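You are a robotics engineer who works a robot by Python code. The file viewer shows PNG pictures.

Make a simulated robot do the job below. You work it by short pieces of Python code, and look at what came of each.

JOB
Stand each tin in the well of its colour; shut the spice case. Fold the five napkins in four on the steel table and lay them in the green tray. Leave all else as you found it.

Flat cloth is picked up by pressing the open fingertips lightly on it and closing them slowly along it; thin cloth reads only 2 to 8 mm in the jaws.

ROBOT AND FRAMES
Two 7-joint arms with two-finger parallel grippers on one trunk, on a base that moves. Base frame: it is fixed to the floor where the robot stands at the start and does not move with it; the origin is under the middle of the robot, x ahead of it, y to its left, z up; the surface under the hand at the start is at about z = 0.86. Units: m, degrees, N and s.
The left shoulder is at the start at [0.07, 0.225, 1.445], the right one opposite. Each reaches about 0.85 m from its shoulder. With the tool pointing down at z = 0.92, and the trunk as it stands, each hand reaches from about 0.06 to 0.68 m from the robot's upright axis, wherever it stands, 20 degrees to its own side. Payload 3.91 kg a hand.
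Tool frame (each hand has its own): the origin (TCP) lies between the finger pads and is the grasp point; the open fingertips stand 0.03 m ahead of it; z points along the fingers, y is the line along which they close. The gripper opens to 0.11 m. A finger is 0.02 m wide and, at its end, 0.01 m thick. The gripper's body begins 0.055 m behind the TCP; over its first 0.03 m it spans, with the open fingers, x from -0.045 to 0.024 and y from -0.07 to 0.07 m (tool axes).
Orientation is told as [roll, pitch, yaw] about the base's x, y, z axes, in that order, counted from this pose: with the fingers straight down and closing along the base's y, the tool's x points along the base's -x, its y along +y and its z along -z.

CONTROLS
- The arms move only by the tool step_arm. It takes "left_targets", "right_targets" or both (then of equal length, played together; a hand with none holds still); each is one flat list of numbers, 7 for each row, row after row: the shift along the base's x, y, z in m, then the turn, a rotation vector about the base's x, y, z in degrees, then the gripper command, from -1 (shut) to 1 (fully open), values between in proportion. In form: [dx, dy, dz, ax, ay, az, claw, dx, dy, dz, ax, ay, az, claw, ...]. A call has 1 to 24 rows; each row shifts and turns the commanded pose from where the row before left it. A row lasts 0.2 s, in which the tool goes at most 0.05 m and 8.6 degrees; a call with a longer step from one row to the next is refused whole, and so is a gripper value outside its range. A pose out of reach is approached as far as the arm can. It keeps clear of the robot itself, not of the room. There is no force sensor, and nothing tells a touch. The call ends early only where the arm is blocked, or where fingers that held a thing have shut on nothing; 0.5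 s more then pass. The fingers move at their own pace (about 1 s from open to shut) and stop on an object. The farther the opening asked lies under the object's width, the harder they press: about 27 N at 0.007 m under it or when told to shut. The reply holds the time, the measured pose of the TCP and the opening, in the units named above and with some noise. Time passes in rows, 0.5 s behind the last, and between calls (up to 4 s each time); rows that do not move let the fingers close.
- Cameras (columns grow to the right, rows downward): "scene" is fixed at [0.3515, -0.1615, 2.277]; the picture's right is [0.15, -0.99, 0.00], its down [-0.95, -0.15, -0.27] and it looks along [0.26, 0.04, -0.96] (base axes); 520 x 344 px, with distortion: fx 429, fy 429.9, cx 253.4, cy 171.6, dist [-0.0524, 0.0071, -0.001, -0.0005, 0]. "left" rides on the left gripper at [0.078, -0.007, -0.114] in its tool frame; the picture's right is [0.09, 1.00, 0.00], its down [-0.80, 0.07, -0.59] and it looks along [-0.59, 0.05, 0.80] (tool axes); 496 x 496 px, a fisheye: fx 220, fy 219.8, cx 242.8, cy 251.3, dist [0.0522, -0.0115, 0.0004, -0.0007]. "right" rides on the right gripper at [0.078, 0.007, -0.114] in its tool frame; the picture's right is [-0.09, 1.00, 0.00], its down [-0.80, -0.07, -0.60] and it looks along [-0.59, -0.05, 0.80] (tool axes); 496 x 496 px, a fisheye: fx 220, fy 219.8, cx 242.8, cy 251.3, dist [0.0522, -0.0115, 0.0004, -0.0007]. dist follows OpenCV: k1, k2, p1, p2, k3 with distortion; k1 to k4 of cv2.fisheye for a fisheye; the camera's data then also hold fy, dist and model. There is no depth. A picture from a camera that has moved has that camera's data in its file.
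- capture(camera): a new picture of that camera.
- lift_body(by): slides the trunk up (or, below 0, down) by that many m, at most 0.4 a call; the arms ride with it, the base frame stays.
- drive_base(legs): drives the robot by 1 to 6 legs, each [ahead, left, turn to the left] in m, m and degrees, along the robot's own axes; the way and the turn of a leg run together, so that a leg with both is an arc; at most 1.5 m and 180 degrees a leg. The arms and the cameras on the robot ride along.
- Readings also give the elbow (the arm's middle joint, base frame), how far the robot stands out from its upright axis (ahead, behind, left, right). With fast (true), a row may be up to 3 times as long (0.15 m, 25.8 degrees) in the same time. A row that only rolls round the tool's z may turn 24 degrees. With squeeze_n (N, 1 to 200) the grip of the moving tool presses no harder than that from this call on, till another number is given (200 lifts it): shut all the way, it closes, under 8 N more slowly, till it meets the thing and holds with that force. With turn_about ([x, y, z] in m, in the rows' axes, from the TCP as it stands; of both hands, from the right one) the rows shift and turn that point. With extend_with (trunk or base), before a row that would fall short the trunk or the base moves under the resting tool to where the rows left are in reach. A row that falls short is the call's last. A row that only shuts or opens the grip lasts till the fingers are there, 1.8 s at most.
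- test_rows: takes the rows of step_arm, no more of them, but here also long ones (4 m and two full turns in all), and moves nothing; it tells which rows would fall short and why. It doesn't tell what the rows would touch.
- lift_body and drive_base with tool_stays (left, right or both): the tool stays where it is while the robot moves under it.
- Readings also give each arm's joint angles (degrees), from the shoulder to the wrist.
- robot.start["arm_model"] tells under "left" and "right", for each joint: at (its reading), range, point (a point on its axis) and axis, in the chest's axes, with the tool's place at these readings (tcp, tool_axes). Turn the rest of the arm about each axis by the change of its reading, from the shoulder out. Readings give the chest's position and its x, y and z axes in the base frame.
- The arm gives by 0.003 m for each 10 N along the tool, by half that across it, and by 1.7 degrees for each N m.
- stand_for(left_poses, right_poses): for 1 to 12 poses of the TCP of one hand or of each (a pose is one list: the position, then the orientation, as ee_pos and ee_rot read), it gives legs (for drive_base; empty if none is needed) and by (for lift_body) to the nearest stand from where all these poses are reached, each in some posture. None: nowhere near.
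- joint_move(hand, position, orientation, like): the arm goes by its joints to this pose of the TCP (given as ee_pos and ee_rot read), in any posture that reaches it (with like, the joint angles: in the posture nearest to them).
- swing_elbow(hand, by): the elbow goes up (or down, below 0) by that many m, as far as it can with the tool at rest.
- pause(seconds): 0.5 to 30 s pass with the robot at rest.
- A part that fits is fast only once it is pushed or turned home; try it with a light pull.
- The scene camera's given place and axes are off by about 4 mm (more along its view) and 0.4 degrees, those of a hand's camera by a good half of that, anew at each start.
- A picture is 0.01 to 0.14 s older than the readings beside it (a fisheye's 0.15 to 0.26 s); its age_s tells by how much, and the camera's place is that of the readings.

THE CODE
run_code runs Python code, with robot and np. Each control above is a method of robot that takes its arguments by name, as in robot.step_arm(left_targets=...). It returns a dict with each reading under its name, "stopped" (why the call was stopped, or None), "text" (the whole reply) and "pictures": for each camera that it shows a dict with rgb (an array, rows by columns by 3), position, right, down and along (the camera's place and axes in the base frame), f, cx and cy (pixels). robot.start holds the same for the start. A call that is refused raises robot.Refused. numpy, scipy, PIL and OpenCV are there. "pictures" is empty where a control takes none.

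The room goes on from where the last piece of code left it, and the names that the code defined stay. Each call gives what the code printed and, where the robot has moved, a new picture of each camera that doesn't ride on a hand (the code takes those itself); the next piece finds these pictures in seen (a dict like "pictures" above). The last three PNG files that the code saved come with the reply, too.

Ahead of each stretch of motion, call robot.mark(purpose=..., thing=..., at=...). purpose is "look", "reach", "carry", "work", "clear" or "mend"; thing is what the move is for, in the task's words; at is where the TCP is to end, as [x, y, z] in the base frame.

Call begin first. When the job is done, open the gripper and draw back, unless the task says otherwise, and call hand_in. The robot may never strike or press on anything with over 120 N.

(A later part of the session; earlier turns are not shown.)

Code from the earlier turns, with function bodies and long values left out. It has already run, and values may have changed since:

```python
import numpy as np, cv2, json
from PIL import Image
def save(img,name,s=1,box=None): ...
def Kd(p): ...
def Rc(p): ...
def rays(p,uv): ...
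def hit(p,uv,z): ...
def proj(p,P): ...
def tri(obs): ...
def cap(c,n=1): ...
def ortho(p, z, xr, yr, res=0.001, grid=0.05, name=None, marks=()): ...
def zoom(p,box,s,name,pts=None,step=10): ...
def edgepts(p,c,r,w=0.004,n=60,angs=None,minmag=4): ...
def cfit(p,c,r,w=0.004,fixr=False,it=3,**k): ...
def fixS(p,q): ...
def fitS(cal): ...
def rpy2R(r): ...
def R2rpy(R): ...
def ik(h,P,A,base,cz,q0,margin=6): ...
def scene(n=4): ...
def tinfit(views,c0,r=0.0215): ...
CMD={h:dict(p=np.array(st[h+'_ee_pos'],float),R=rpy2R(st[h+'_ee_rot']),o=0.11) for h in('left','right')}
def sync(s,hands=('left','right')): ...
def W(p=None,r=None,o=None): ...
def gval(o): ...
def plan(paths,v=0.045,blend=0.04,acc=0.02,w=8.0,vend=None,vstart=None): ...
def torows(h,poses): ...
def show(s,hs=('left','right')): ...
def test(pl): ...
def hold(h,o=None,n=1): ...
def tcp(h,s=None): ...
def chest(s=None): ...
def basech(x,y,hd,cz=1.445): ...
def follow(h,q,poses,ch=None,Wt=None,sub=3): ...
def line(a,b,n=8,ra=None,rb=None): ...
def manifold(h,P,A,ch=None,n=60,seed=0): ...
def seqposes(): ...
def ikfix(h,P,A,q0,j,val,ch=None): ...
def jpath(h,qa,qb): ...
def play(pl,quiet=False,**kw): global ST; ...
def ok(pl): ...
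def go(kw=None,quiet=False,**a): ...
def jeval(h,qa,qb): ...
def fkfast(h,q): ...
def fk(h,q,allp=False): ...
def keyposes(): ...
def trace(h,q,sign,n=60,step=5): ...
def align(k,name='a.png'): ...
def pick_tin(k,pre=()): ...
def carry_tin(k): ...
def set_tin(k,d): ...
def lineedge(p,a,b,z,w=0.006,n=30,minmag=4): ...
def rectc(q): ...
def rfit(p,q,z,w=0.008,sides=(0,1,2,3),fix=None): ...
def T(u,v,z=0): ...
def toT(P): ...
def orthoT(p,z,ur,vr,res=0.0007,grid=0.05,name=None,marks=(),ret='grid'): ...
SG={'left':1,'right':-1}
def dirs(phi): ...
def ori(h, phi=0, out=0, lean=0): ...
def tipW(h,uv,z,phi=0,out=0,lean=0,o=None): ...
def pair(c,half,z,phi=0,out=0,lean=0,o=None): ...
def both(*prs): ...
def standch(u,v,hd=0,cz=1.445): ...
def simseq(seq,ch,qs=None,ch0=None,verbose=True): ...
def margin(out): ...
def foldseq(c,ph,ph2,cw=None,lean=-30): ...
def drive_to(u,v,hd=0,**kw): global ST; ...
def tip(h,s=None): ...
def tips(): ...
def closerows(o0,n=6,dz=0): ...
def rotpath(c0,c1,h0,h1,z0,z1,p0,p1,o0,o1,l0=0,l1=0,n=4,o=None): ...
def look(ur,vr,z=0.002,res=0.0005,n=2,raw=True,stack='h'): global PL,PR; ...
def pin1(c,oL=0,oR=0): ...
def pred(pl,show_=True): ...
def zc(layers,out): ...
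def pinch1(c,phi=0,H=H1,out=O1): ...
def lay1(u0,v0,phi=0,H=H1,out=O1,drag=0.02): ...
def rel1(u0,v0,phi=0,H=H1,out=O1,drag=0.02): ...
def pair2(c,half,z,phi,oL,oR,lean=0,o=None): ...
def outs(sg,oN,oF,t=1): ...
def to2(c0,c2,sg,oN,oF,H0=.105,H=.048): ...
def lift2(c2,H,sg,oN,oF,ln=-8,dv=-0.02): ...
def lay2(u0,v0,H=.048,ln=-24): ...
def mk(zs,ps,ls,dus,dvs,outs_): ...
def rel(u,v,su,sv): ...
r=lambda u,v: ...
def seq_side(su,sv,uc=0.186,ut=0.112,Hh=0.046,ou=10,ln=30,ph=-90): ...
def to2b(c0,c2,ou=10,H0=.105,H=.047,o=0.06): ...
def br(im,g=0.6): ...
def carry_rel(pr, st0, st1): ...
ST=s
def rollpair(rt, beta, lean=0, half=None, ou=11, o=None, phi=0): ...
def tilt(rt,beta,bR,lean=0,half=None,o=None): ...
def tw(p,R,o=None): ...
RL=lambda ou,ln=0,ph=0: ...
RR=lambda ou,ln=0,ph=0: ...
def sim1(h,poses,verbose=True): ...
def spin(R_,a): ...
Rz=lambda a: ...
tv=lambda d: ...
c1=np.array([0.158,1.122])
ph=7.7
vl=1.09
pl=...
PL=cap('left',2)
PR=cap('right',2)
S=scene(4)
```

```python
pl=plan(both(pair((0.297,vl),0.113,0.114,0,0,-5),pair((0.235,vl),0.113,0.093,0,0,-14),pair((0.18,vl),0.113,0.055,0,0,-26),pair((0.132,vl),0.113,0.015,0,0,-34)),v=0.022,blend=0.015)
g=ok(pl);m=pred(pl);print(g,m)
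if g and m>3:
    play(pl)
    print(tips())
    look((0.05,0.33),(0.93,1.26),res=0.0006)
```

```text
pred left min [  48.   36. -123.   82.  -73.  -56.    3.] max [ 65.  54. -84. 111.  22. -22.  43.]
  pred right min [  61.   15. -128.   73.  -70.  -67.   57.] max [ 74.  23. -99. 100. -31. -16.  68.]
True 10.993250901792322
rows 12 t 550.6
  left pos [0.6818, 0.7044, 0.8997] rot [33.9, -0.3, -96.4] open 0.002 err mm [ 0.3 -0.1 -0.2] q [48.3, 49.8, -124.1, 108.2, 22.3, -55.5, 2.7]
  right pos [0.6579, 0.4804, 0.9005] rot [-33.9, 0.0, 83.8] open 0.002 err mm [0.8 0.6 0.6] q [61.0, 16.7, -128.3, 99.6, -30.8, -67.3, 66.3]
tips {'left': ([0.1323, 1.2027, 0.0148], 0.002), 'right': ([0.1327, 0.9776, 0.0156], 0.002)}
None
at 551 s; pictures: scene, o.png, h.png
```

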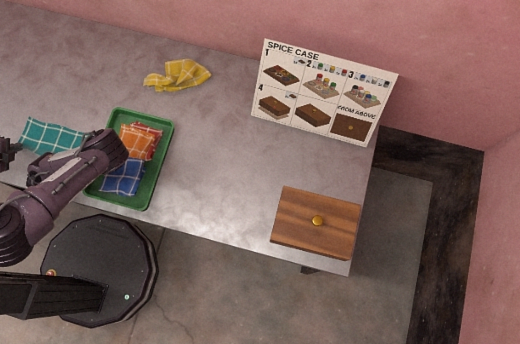

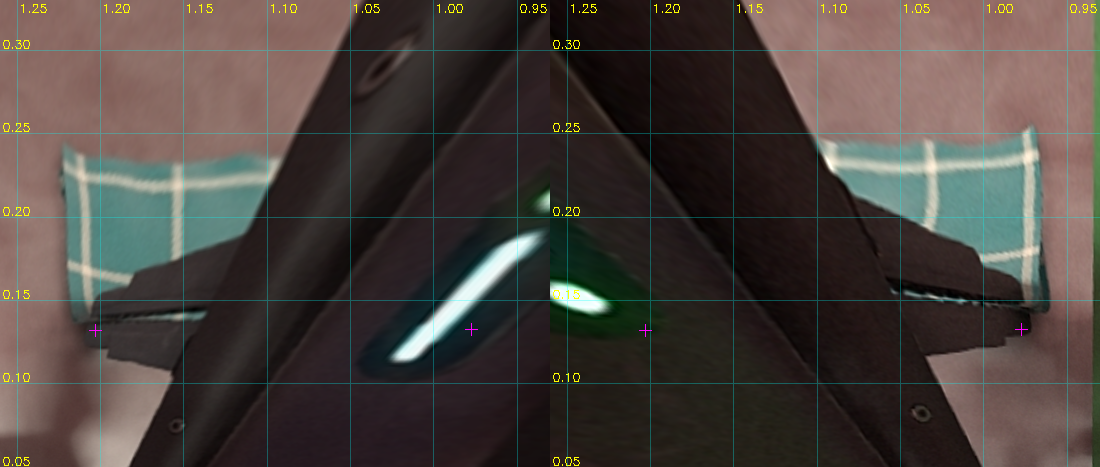

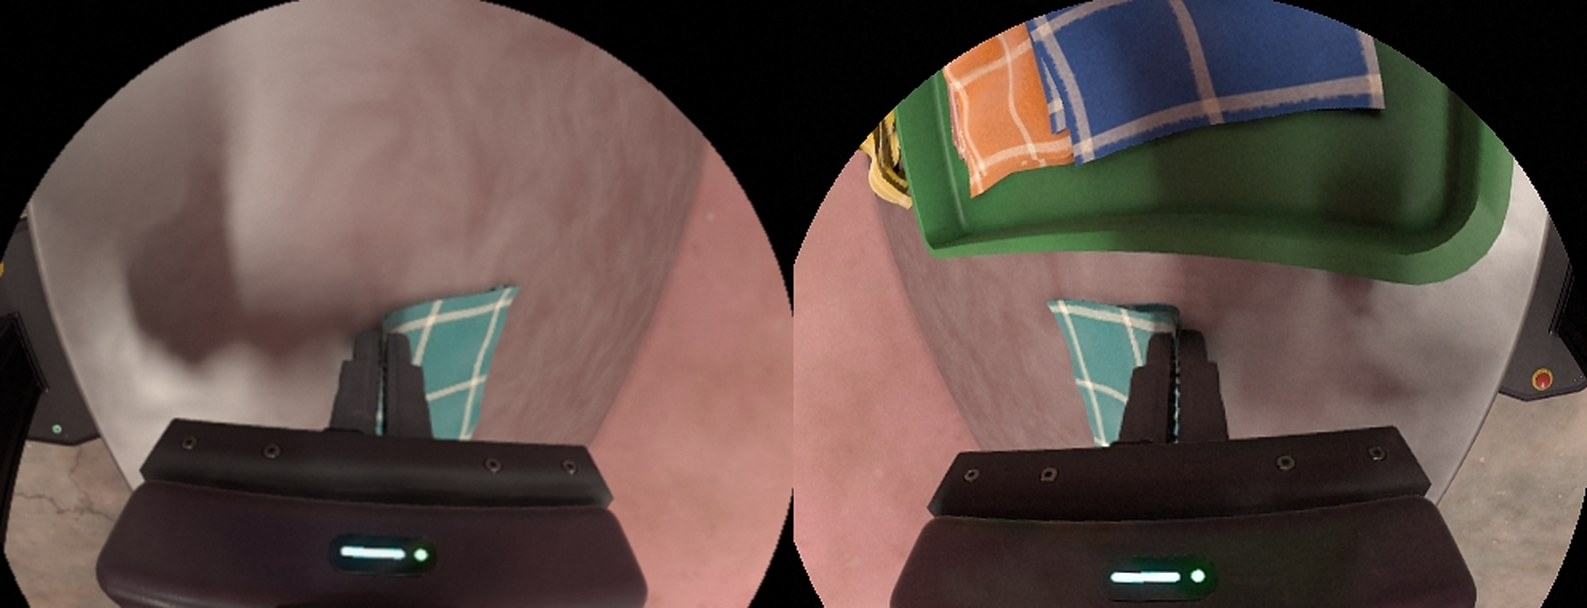

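```python
c2=np.array([0.174,1.093]);Hh=0.047
robot.mark(purpose='clear',thing='teal napkin',at=[float(x) for x in T(0.10,vl,0.08)])
play({h:hold(h,0.024,1) for h in SG},True)
seq=[pair((0.097,vl),0.113,.019,0,0,-34), pair((0.10,vl),.105,.055,0,0,-22,0.05), *to2b((0.10,vl),c2,o=0.054)]
pl=plan(both(*seq),v=0.03,blend=0.02)
g=ok(pl);m=pred(pl);print(g,m)
if g and m>2:
    robot.mark(purpose='reach',thing='teal napkin (middle line, second fold)',at=[float(x) for x in T(c2[0],c2[1],0.07)])
    play(pl)
    print(tips())
    look((0.07,0.29),(0.94,1.25),res=0.0005)
```

```text
pred left min [  44.   12. -127.   61.  -69.  -58.  -40.] max [ 67.  57. -93. 118.  26.  -4.  25.]
  pred right min [  26.    4. -128.   80.  -76.  -72.   66.] max [ 60.  26. -64. 106. -31. -57. 129.]
True 7.665708802975701
rows 16 t 555.1
  left pos [0.7814, 0.583, 0.929] rot [0.0, -10.4, 174.1] open 0.0538 err mm [ 1.5 -0.2 -0.5] q [64.5, 13.0, -99.0, 61.8, -72.0, -7.4, -41.1]
  right pos [0.6763, 0.595, 0.93] rot [-0.2, -9.8, -6.1] open 0.0538 err mm [0.2 0.5 0.5] q [27.1, 4.3, -66.3, 80.0, -69.6, -71.6, 133.8]
tips {'left': ([0.2223, 1.093, 0.0395], 0.0538), 'right': ([0.127, 1.0935, 0.0404], 0.0538)}
None
at 555 s; pictures: scene, o.png, h.png
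```

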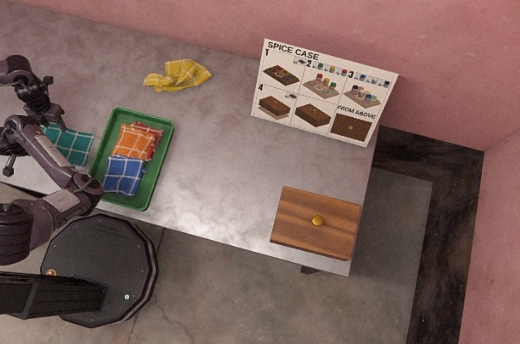

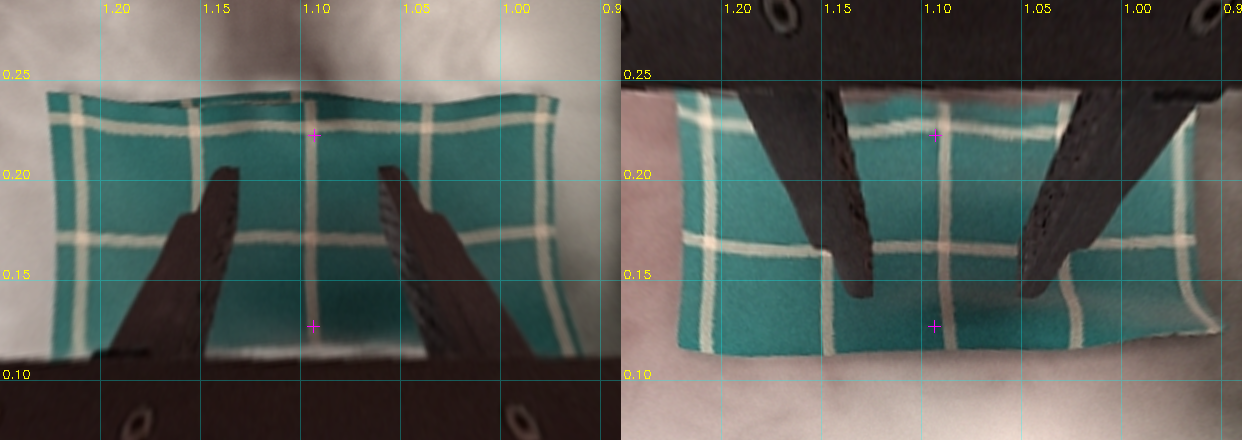

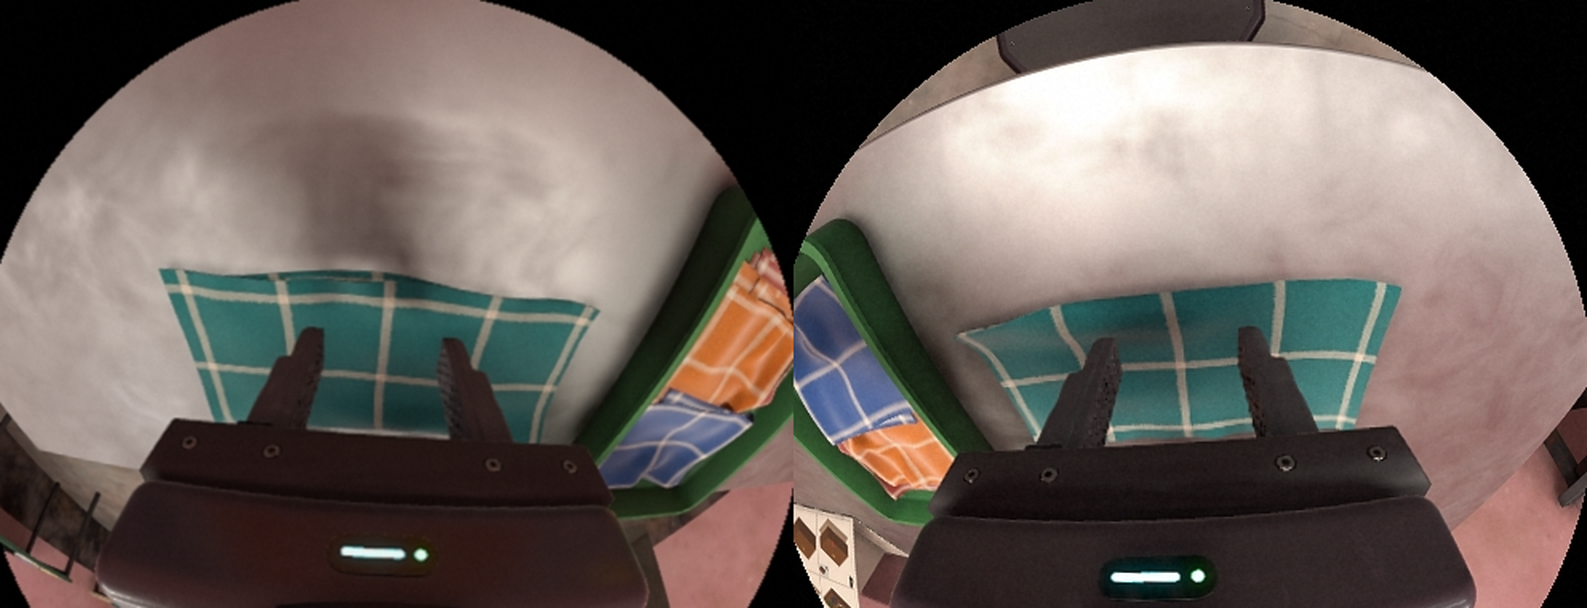

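```python
c2=np.array([0.1745,1.0925]);Hh=0.0475;ph=-88.2
zp=zc(2,10)-0.004
A0=pair(c2,Hh,0.012,ph,10,0,0.054);A1=pair(c2,Hh,zp,ph,10,0,0.054)
R0=tipW('right',(0.136,1.0913),0.012,ph,10,0,0.054);R1=tipW('right',(0.131,1.0912),0.006,ph,10,0,0.054)
go(left=[A0['left'],A1['left'],A1['left'],A1['left']],right=[pair(c2,Hh-0.004,0.026,ph,10,0,0.054)['right'],R0,R1,A1['right']],v=0.012,blend=0.004,quiet=True)
print(tips())
look((0.09,0.27),(1.0,1.19),res=0.0004)
```

```text
tips {'left': ([0.2233, 1.093, 0.0039], 0.0538), 'right': ([0.1283, 1.0922, 0.0031], 0.0538)}
None
at 556 s; pictures: scene, o.png, h.png
```

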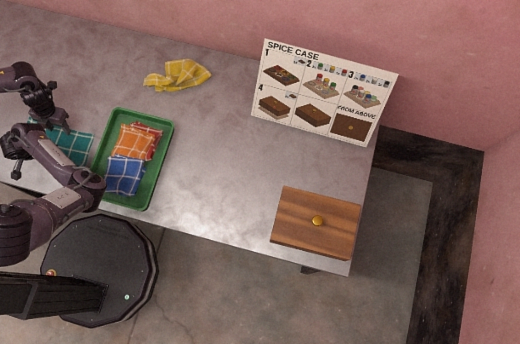

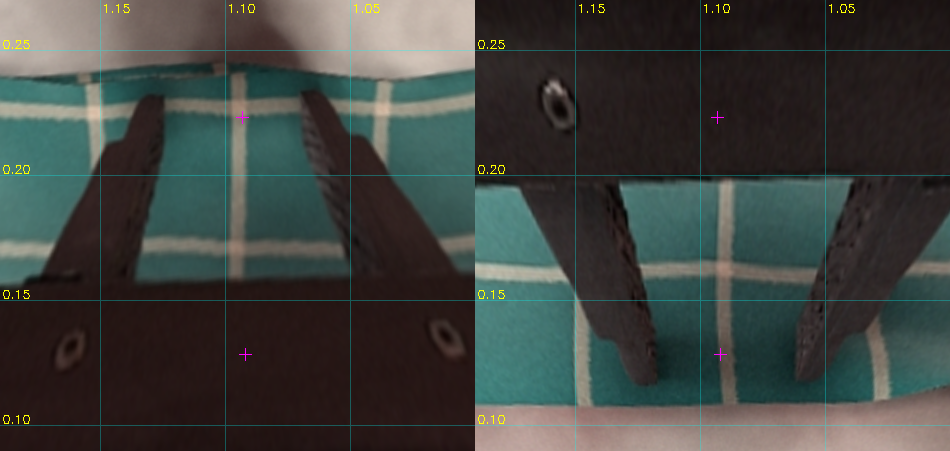

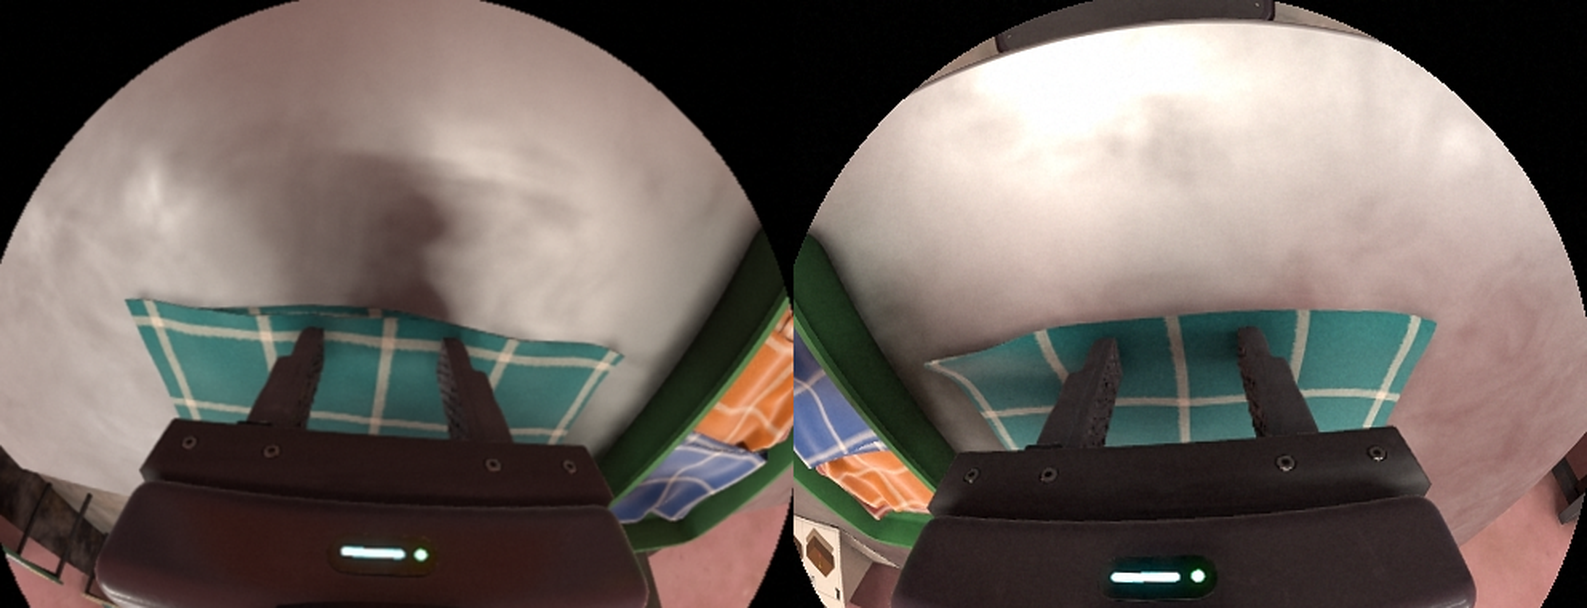

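```python
play({h:[(CMD[h]['p'],CMD[h]['R'],o) for o in (0.049,0.044,0.040)] for h in SG},True,squeeze_n=25)
print(tips())
PL=cap('left',3);PR=cap('right',3)
Image.fromarray(np.hstack([br(zoom(PL,(160,160,320,270),5,None),0.7),br(zoom(PR,(160,160,320,270),5,None),0.7)])).save('h.png')
```

```text
tips {'left': ([0.2238, 1.0923, 0.0039], 0.0391), 'right': ([0.1278, 1.0917, 0.0032], 0.0387)}
None
at 558 s; pictures: scene, h.png
```

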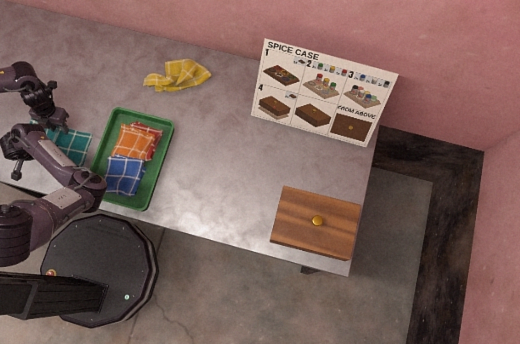

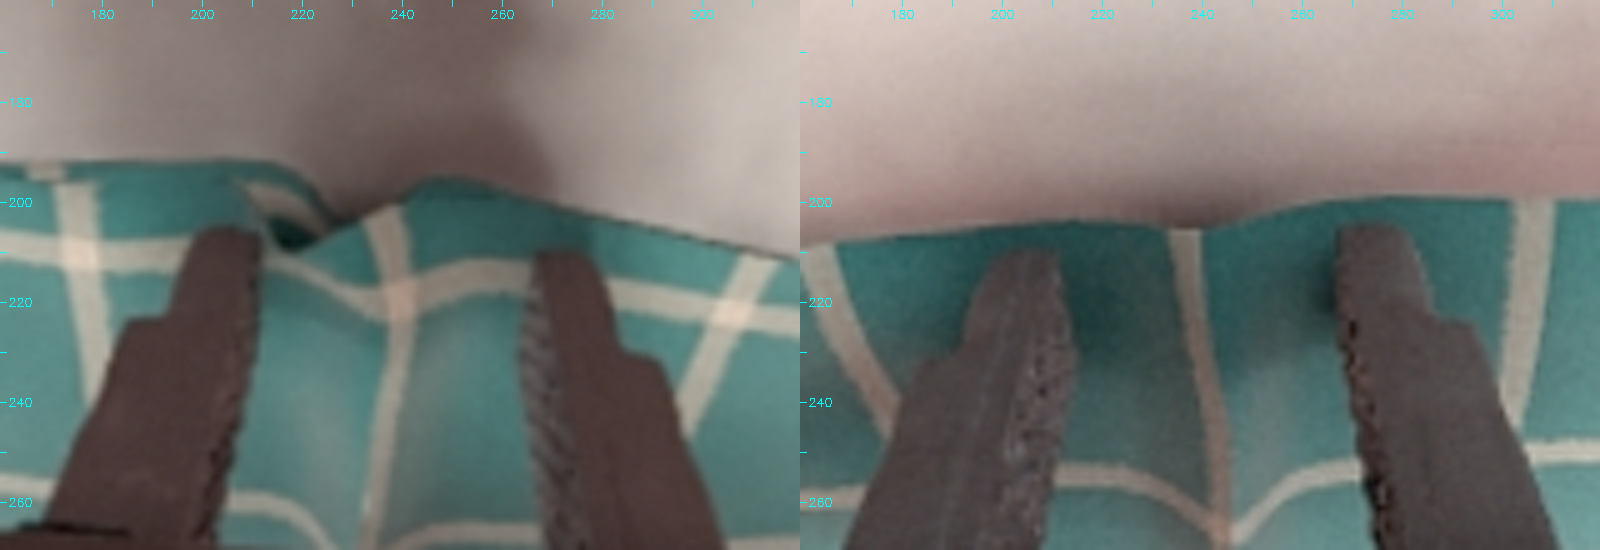

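```python
play(closerows(0.040,4),True)
print(tips())
PL=cap('left',3);PR=cap('right',3)
a=np.hstack([br(zoom(PL,(160,160,320,270),5,None),0.7),br(zoom(PR,(160,160,320,270),5,None),0.7)])
Image.fromarray(a).save('h.png')
```

```text
tips {'left': ([0.2238, 1.0922, 0.0038], 0.0029), 'right': ([0.1282, 1.0921, 0.003], 0.0043)}
None
at 566 s; pictures: scene, h.png
```

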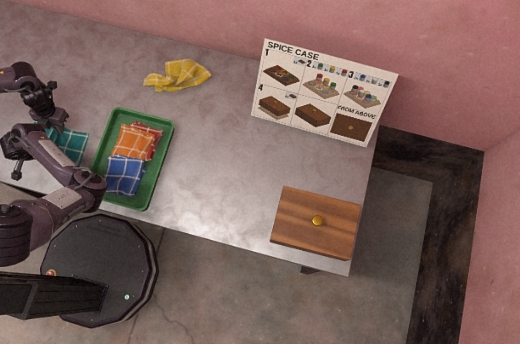

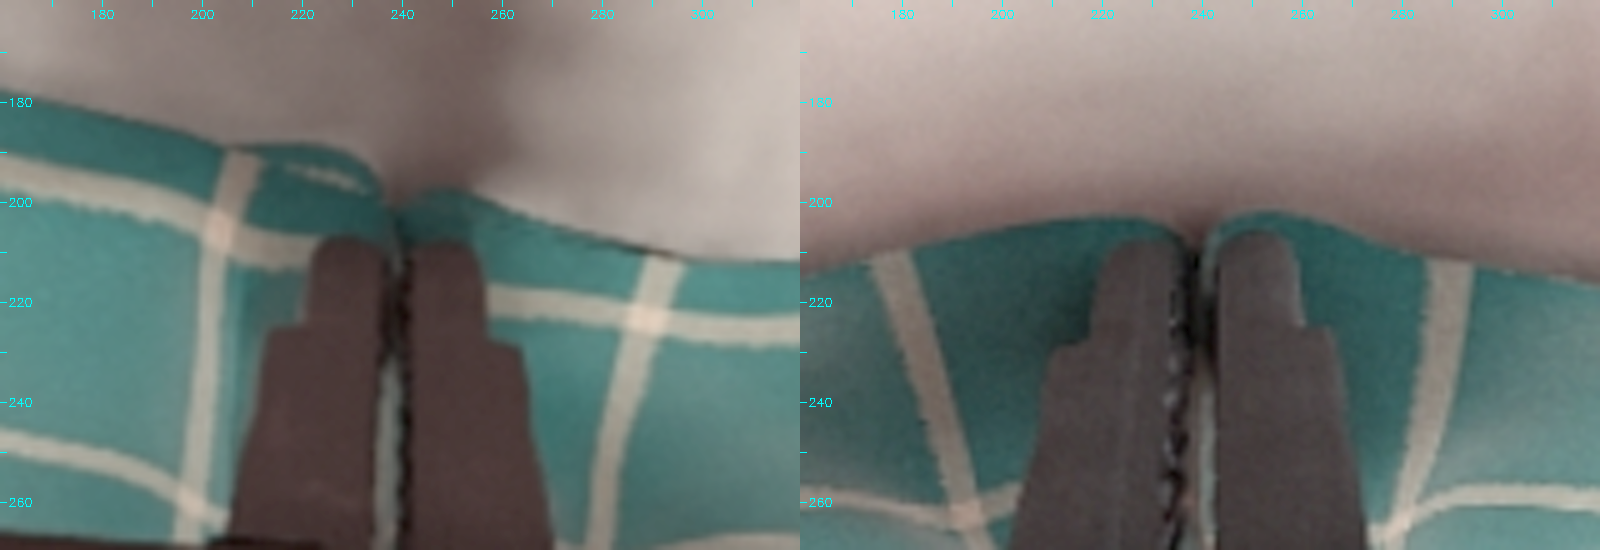

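```python
robot.mark(purpose='work',thing='teal napkin (second fold)',at=[float(x) for x in T(0.13,1.074,0.05)])
go(**both(pair(c2,Hh,0.032,-87,10,0)),v=0.02,vstart=0.002,acc=0.008,quiet=True)
print(tips())
PL=cap('left',3);PR=cap('right',3)
a=np.hstack([br(zoom(PL,(120,130,360,290),3.3,None),0.7),br(zoom(PR,(120,130,360,290),3.3,None),0.7)])
Image.fromarray(a).save('h.png')
```

```text
tips {'left': ([0.2225, 1.0957, 0.0312], 0.0023), 'right': ([0.1272, 1.0906, 0.0313], 0.0043)}
None
at 568 s; pictures: scene, h.png
```

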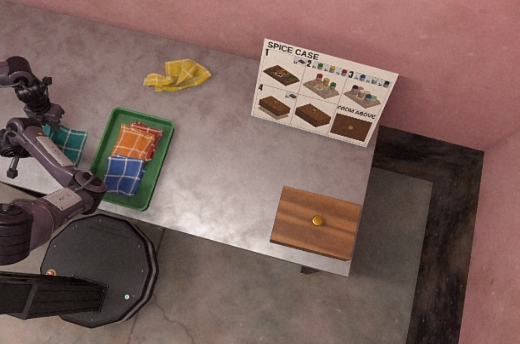

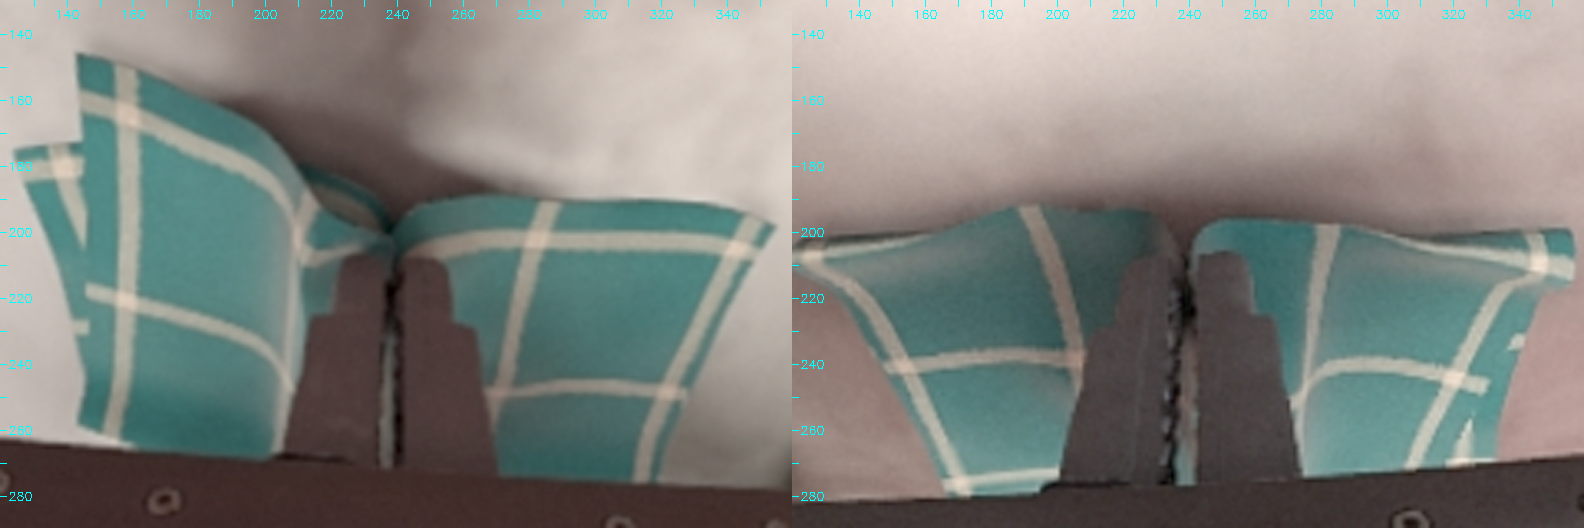

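```python
PL=cap('left',6)
Image.fromarray(br(zoom(PL,(190,160,290,240),12,None),0.55)).save('h.png')
print(tips())
for z in (0.0,0.01,0.02,0.03):
    print(z,proj(PL,T(0.238,1.096,z)).round(1),proj(PL,T(0.244,1.096,z)).round(1))
S=scene(6);zoom(S,(20,105,110,180),9,'s.png');
```

```text
tips {'left': ([0.2225, 1.0957, 0.0312], 0.0023), 'right': ([0.1272, 1.0906, 0.0313], 0.0043)}
None
0.0 [246.3 181.4] [247.4 174.9]
0.01 [246.3 187.5] [247.4 180.9]
0.02 [246.2 194.3] [247.4 187.4]
0.03 [246.1 201.9] [247.4 194.7]
at 568 s; pictures: h.png, s.png
```

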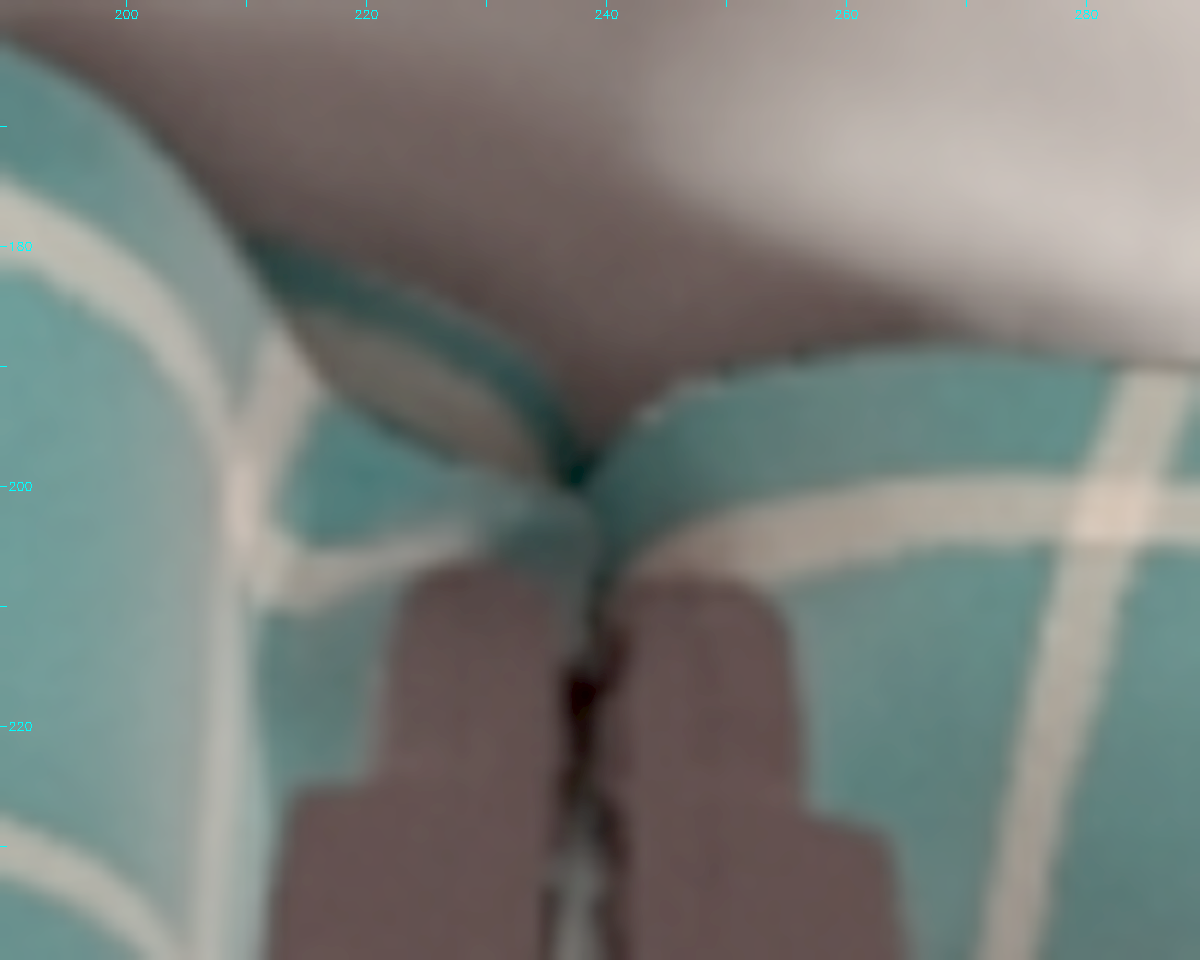

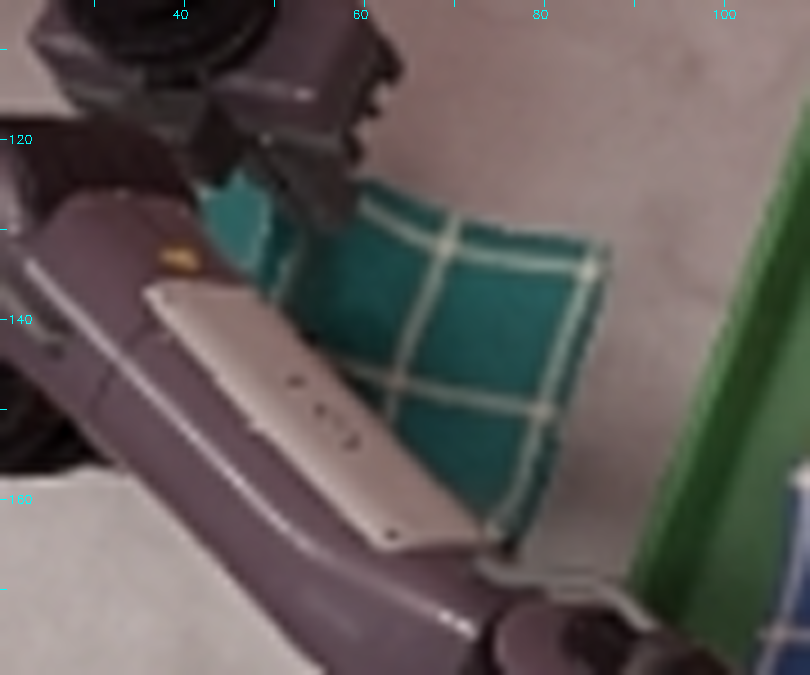

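```python
r=robot.capture(camera='left');print([k for k in r.keys()]);print(r['text'][:600])
print([k for k in ST.keys()])
```

```text
['stopped', 'text', 'taken', 'pictures']
taken
['stopped', 'text', 'clock', 'left_ee_pos', 'left_ee_rot', 'left_opening', 'left_joint angles', 'left_elbow', 'right_ee_pos', 'right_ee_rot', 'right_opening', 'right_joint angles', 'right_elbow', "left joints allow a turn about the tool's z of", "right joints allow a turn about the tool's z of", 'trunk travel left (down, up)', 'robot x, y, heading', 'stands out', 'chest position', 'chest axes', 'pictures']
at 568 s; pictures: none, as the robot has not moved
```

```python
PR=cap('right',4)
a=orthoT(PL,0.002,(0.07,0.29),(0.96,1.23),0.0004,marks=[tip(h) for h in SG]);b=orthoT(PR,0.002,(0.07,0.29),(0.96,1.23),0.0004,marks=[tip(h) for h in SG])
Image.fromarray(br(np.hstack([a,b]),0.7)).save('o.png')
```

```text
at 568 s; pictures: o.png
```

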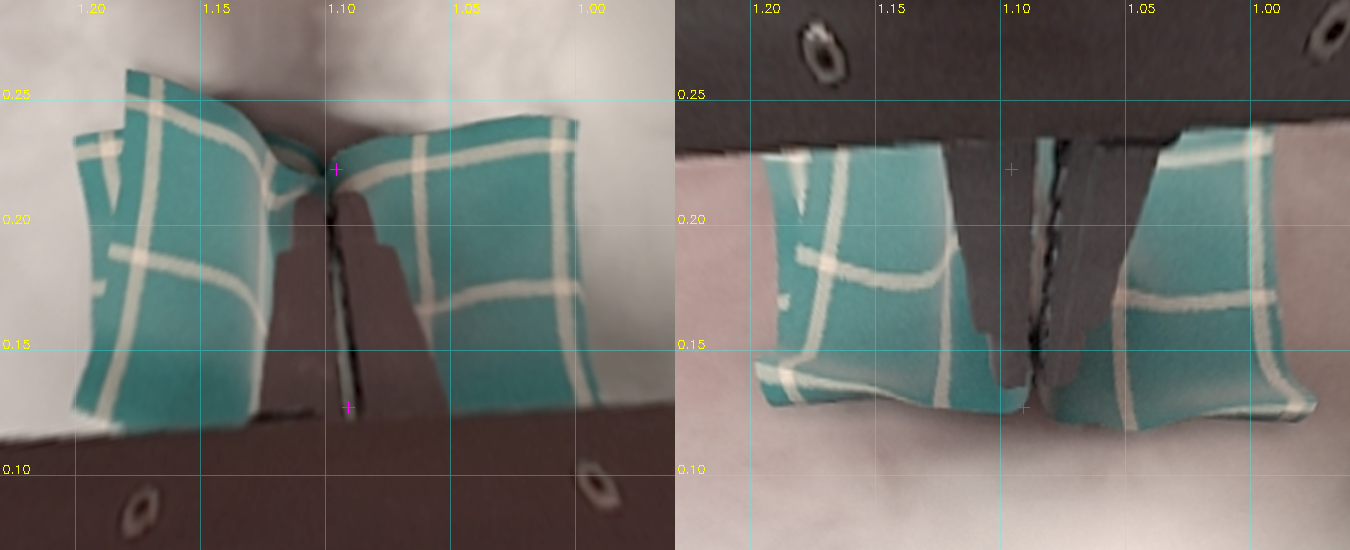

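```python
seq=mk([.075,.115,.134],[-66,-32,0],[-1,-3,-6],[.02,.07,.105],[-.006,-.016,-.02],[10,11,11])
pl=plan(both(*seq),v=0.022,vstart=0.003,acc=0.008,blend=0.02)
print(ok(pl),pred(pl),len(pl['left']))
pl1={h:pl[h][:5] for h in pl}
print([toT(p[0]+0.03*p[1][:,2]).round(3) for p in pl['left']])
```

```text
pred left min [  60.   14. -100.   61.  -73.  -21.  -37.] max [ 65.  34. -76.  85. -70.  -6.  41.]
  pred right min [ 30.   6. -69.  76. -79. -67.  44.] max [ 55.  18. -67.  87. -67. -32. 129.]
True 4.965499628794461 14
[array([0.224, 1.096, 0.037]), array([0.228, 1.099, 0.047]), array([0.233, 1.103, 0.062]), array([0.239, 1.106, 0.076]), array([0.246, 1.109, 0.086]), array([0.254, 1.111, 0.095]), array([0.261, 1.114, 0.104]), array([0.267, 1.116, 0.112]), array([0.271, 1.117, 0.119]), array([0.274, 1.118, 0.123]), array([0.276, 1.119, 0.127]), array([0.278, 1.119, 0.131]), array([0.279, 1.12 , 0.133]), array([0.28 , 1.12 , 0.134])]
at 568 s; pictures: scene
```

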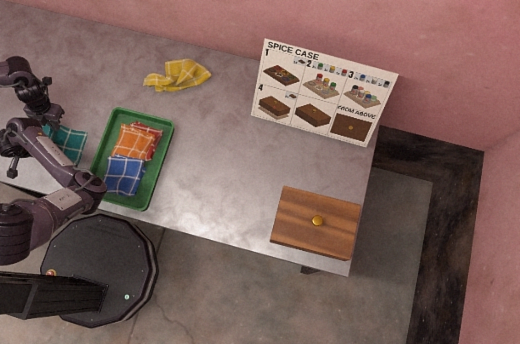

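```python
go(**both(*mk([.08],[-66],[-1],[.02],[-.006],[10])),v=0.02,vstart=0.003,acc=0.008,quiet=True)
print(tips())
PL=cap('left',3);PR=cap('right',3)
a=np.hstack([br(zoom(PL,(150,120,330,270),4.4,None),0.6),br(zoom(PR,(150,120,330,270),4.4,None),0.6)])
Image.fromarray(a).save('h.png')
```

```text
tips {'left': ([0.239, 1.1068, 0.0801], 0.0023), 'right': ([0.1523, 1.0677, 0.0799], 0.0043)}
None
at 570 s; pictures: scene, h.png
```

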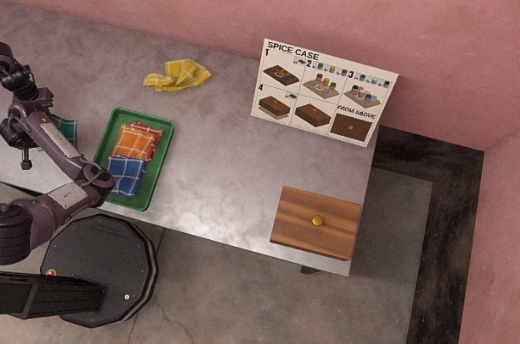

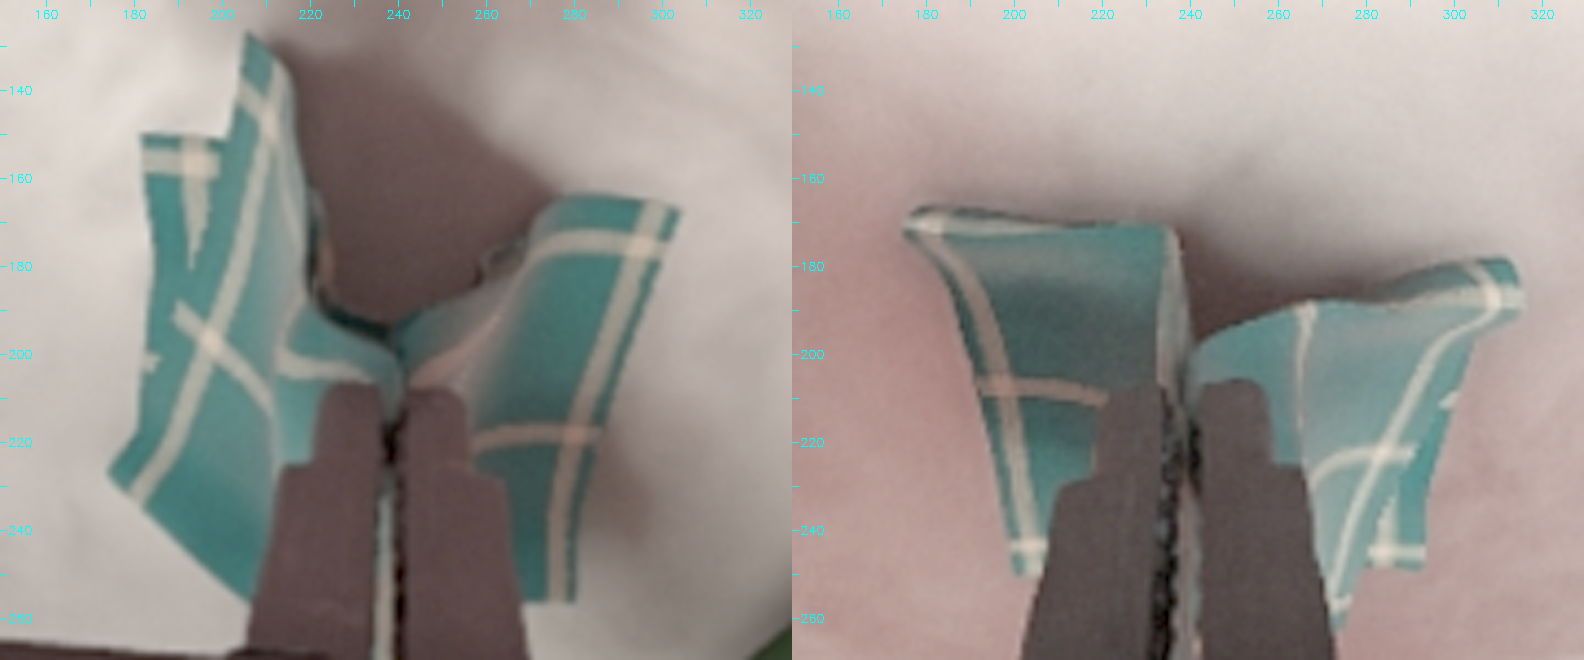

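```python
seq=mk([.118,.136],[-34,0],[-3,-6],[.065,.105],[-.016,-.02],[11,11])
pl=plan(both(*seq),v=0.022,vstart=0.003,acc=0.008,blend=0.02)
g=ok(pl);m=pred(pl);print(g,m)
if g and m>2:
    play(pl,True)
    print(tips())
    PL=cap('left',3);PR=cap('right',3)
    a=np.hstack([br(zoom(PL,(170,120,310,250),5.5,None),0.6),br(zoom(PR,(170,120,310,250),5.5,None),0.6)])
    Image.fromarray(a).save('h.png')
    S=scene(6);zoom(S,(10,70,100,150),9,'s.png');
```

```text
pred left min [ 60.  21. -91.  69. -74. -21. -18.] max [ 65.  34. -76.  86. -71.  -8.  42.]
  pred right min [ 35.  10. -66.  75. -81. -61.  43.] max [ 53.  17. -64.  88. -77. -34. 118.]
True 2.592638430239205
tips {'left': ([0.2799, 1.1203, 0.1354], 0.0023), 'right': ([0.2806, 1.0257, 0.1355], 0.0043)}
None
at 574 s; pictures: scene, h.png, s.png
```

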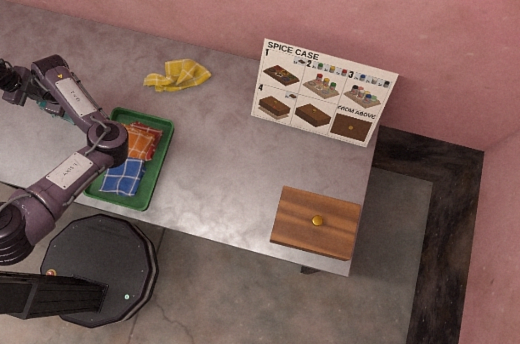

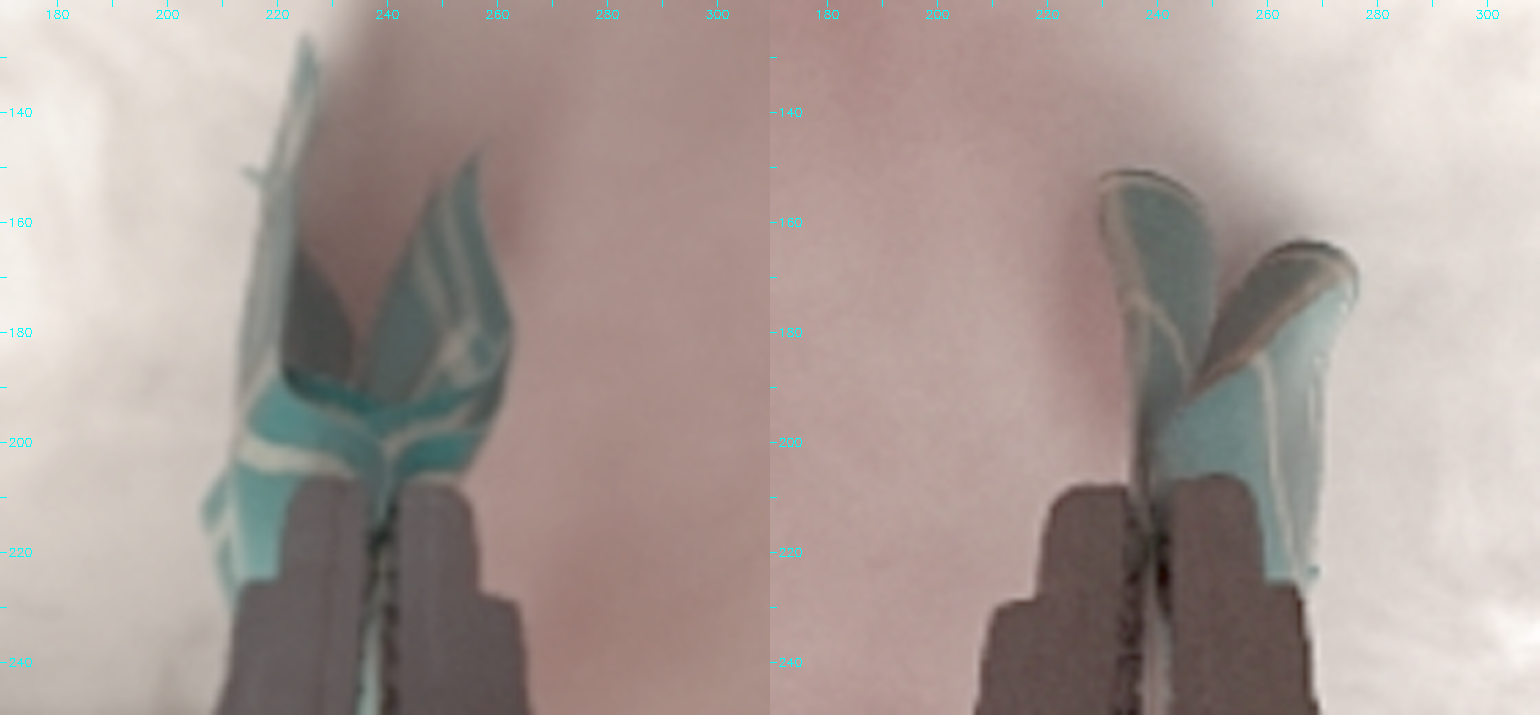

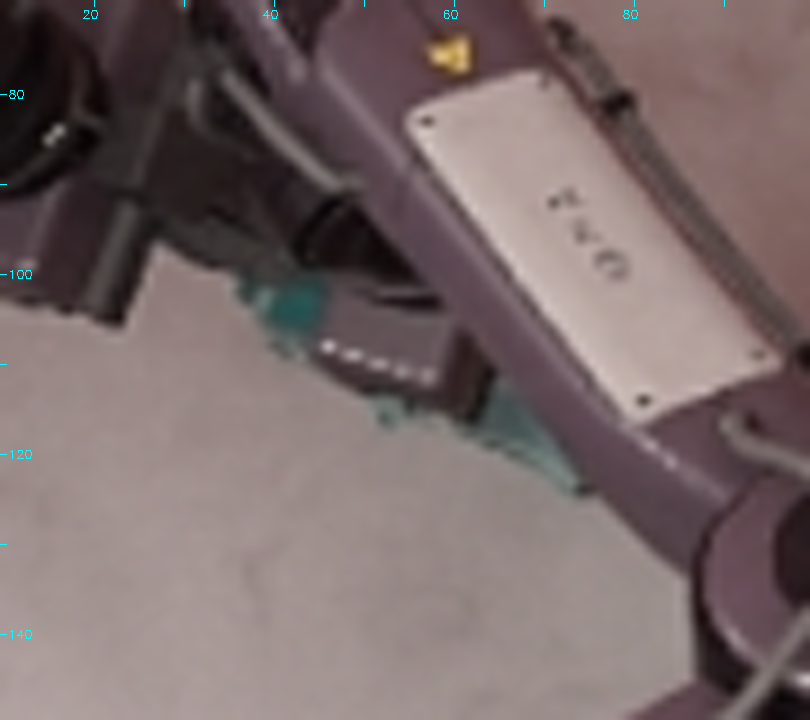

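```python
vl=1.073
seq=[pair((0.295,vl),Hh,.124,0,11,-14),pair((0.285,vl),Hh,.112,0,11,-22),pair((0.22,vl),Hh,.09,0,11,-28),pair((0.174,vl),Hh,.055,0,11,-30),pair((0.13,vl),Hh,.02,0,11,-30)]
pl=plan(both(*seq),v=0.02,blend=0.012)
g=ok(pl);m=pred(pl);print(g,m)
if g and m>2:
    play(pl,True)
    print(tips())
    look((0.08,0.30),(0.96,1.20),res=0.0004)
    S=scene(6);orthoT(S,0.004,(0.05,0.33),(0.94,1.22),0.0005,name='s.png')
```

```text
pred left min [  39.   36. -107.   89.  -63.  -49.    3.] max [ 57.  49. -77. 110.   9. -26.  38.]
  pred right min [  53.   21. -120.   81.  -63.  -58.   34.] max [ 62.  29. -84. 102.  -7. -28.  48.]
True 20.843546719816125
tips {'left': ([0.13, 1.1208, 0.0202], 0.0023), 'right': ([0.1304, 1.0262, 0.02], 0.0041)}
None
at 577 s; pictures: scene, o.png, h.png, s.png
```

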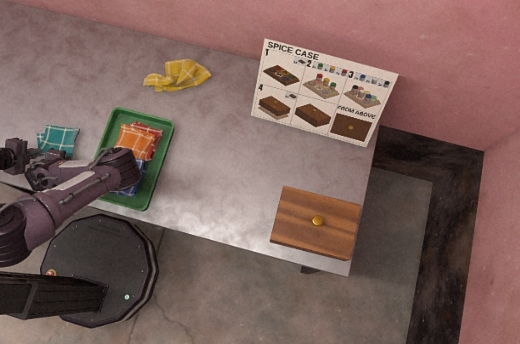

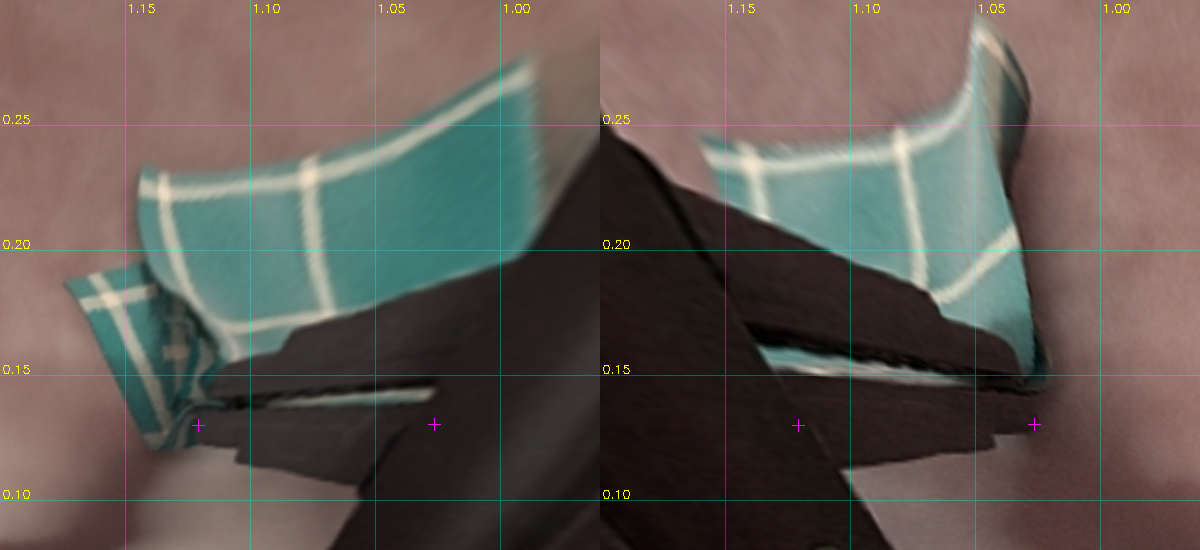

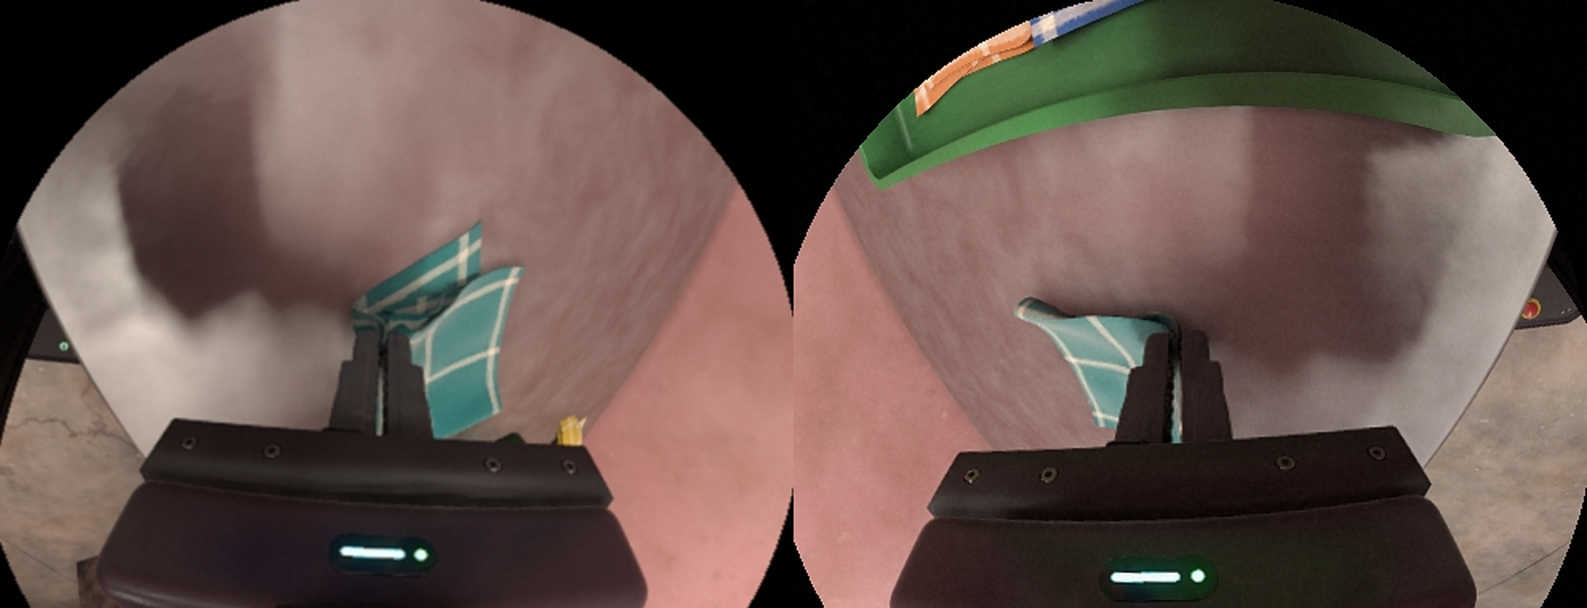

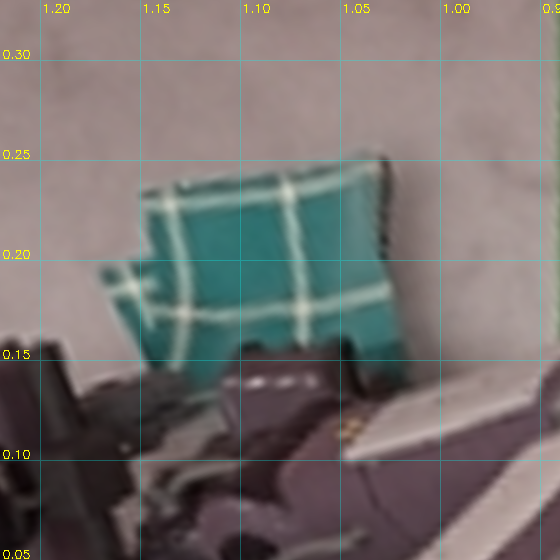

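```python
PL=cap('left',6);PR=cap('right',6)
Image.fromarray(br(zoom(PL,(205,125,340,260),8,None),0.55)).save('h.png')
Image.fromarray(br(zoom(PR,(125,160,260,280),8,None),0.55)).save('o.png')
```

```text
at 577 s; pictures: h.png, o.png
```

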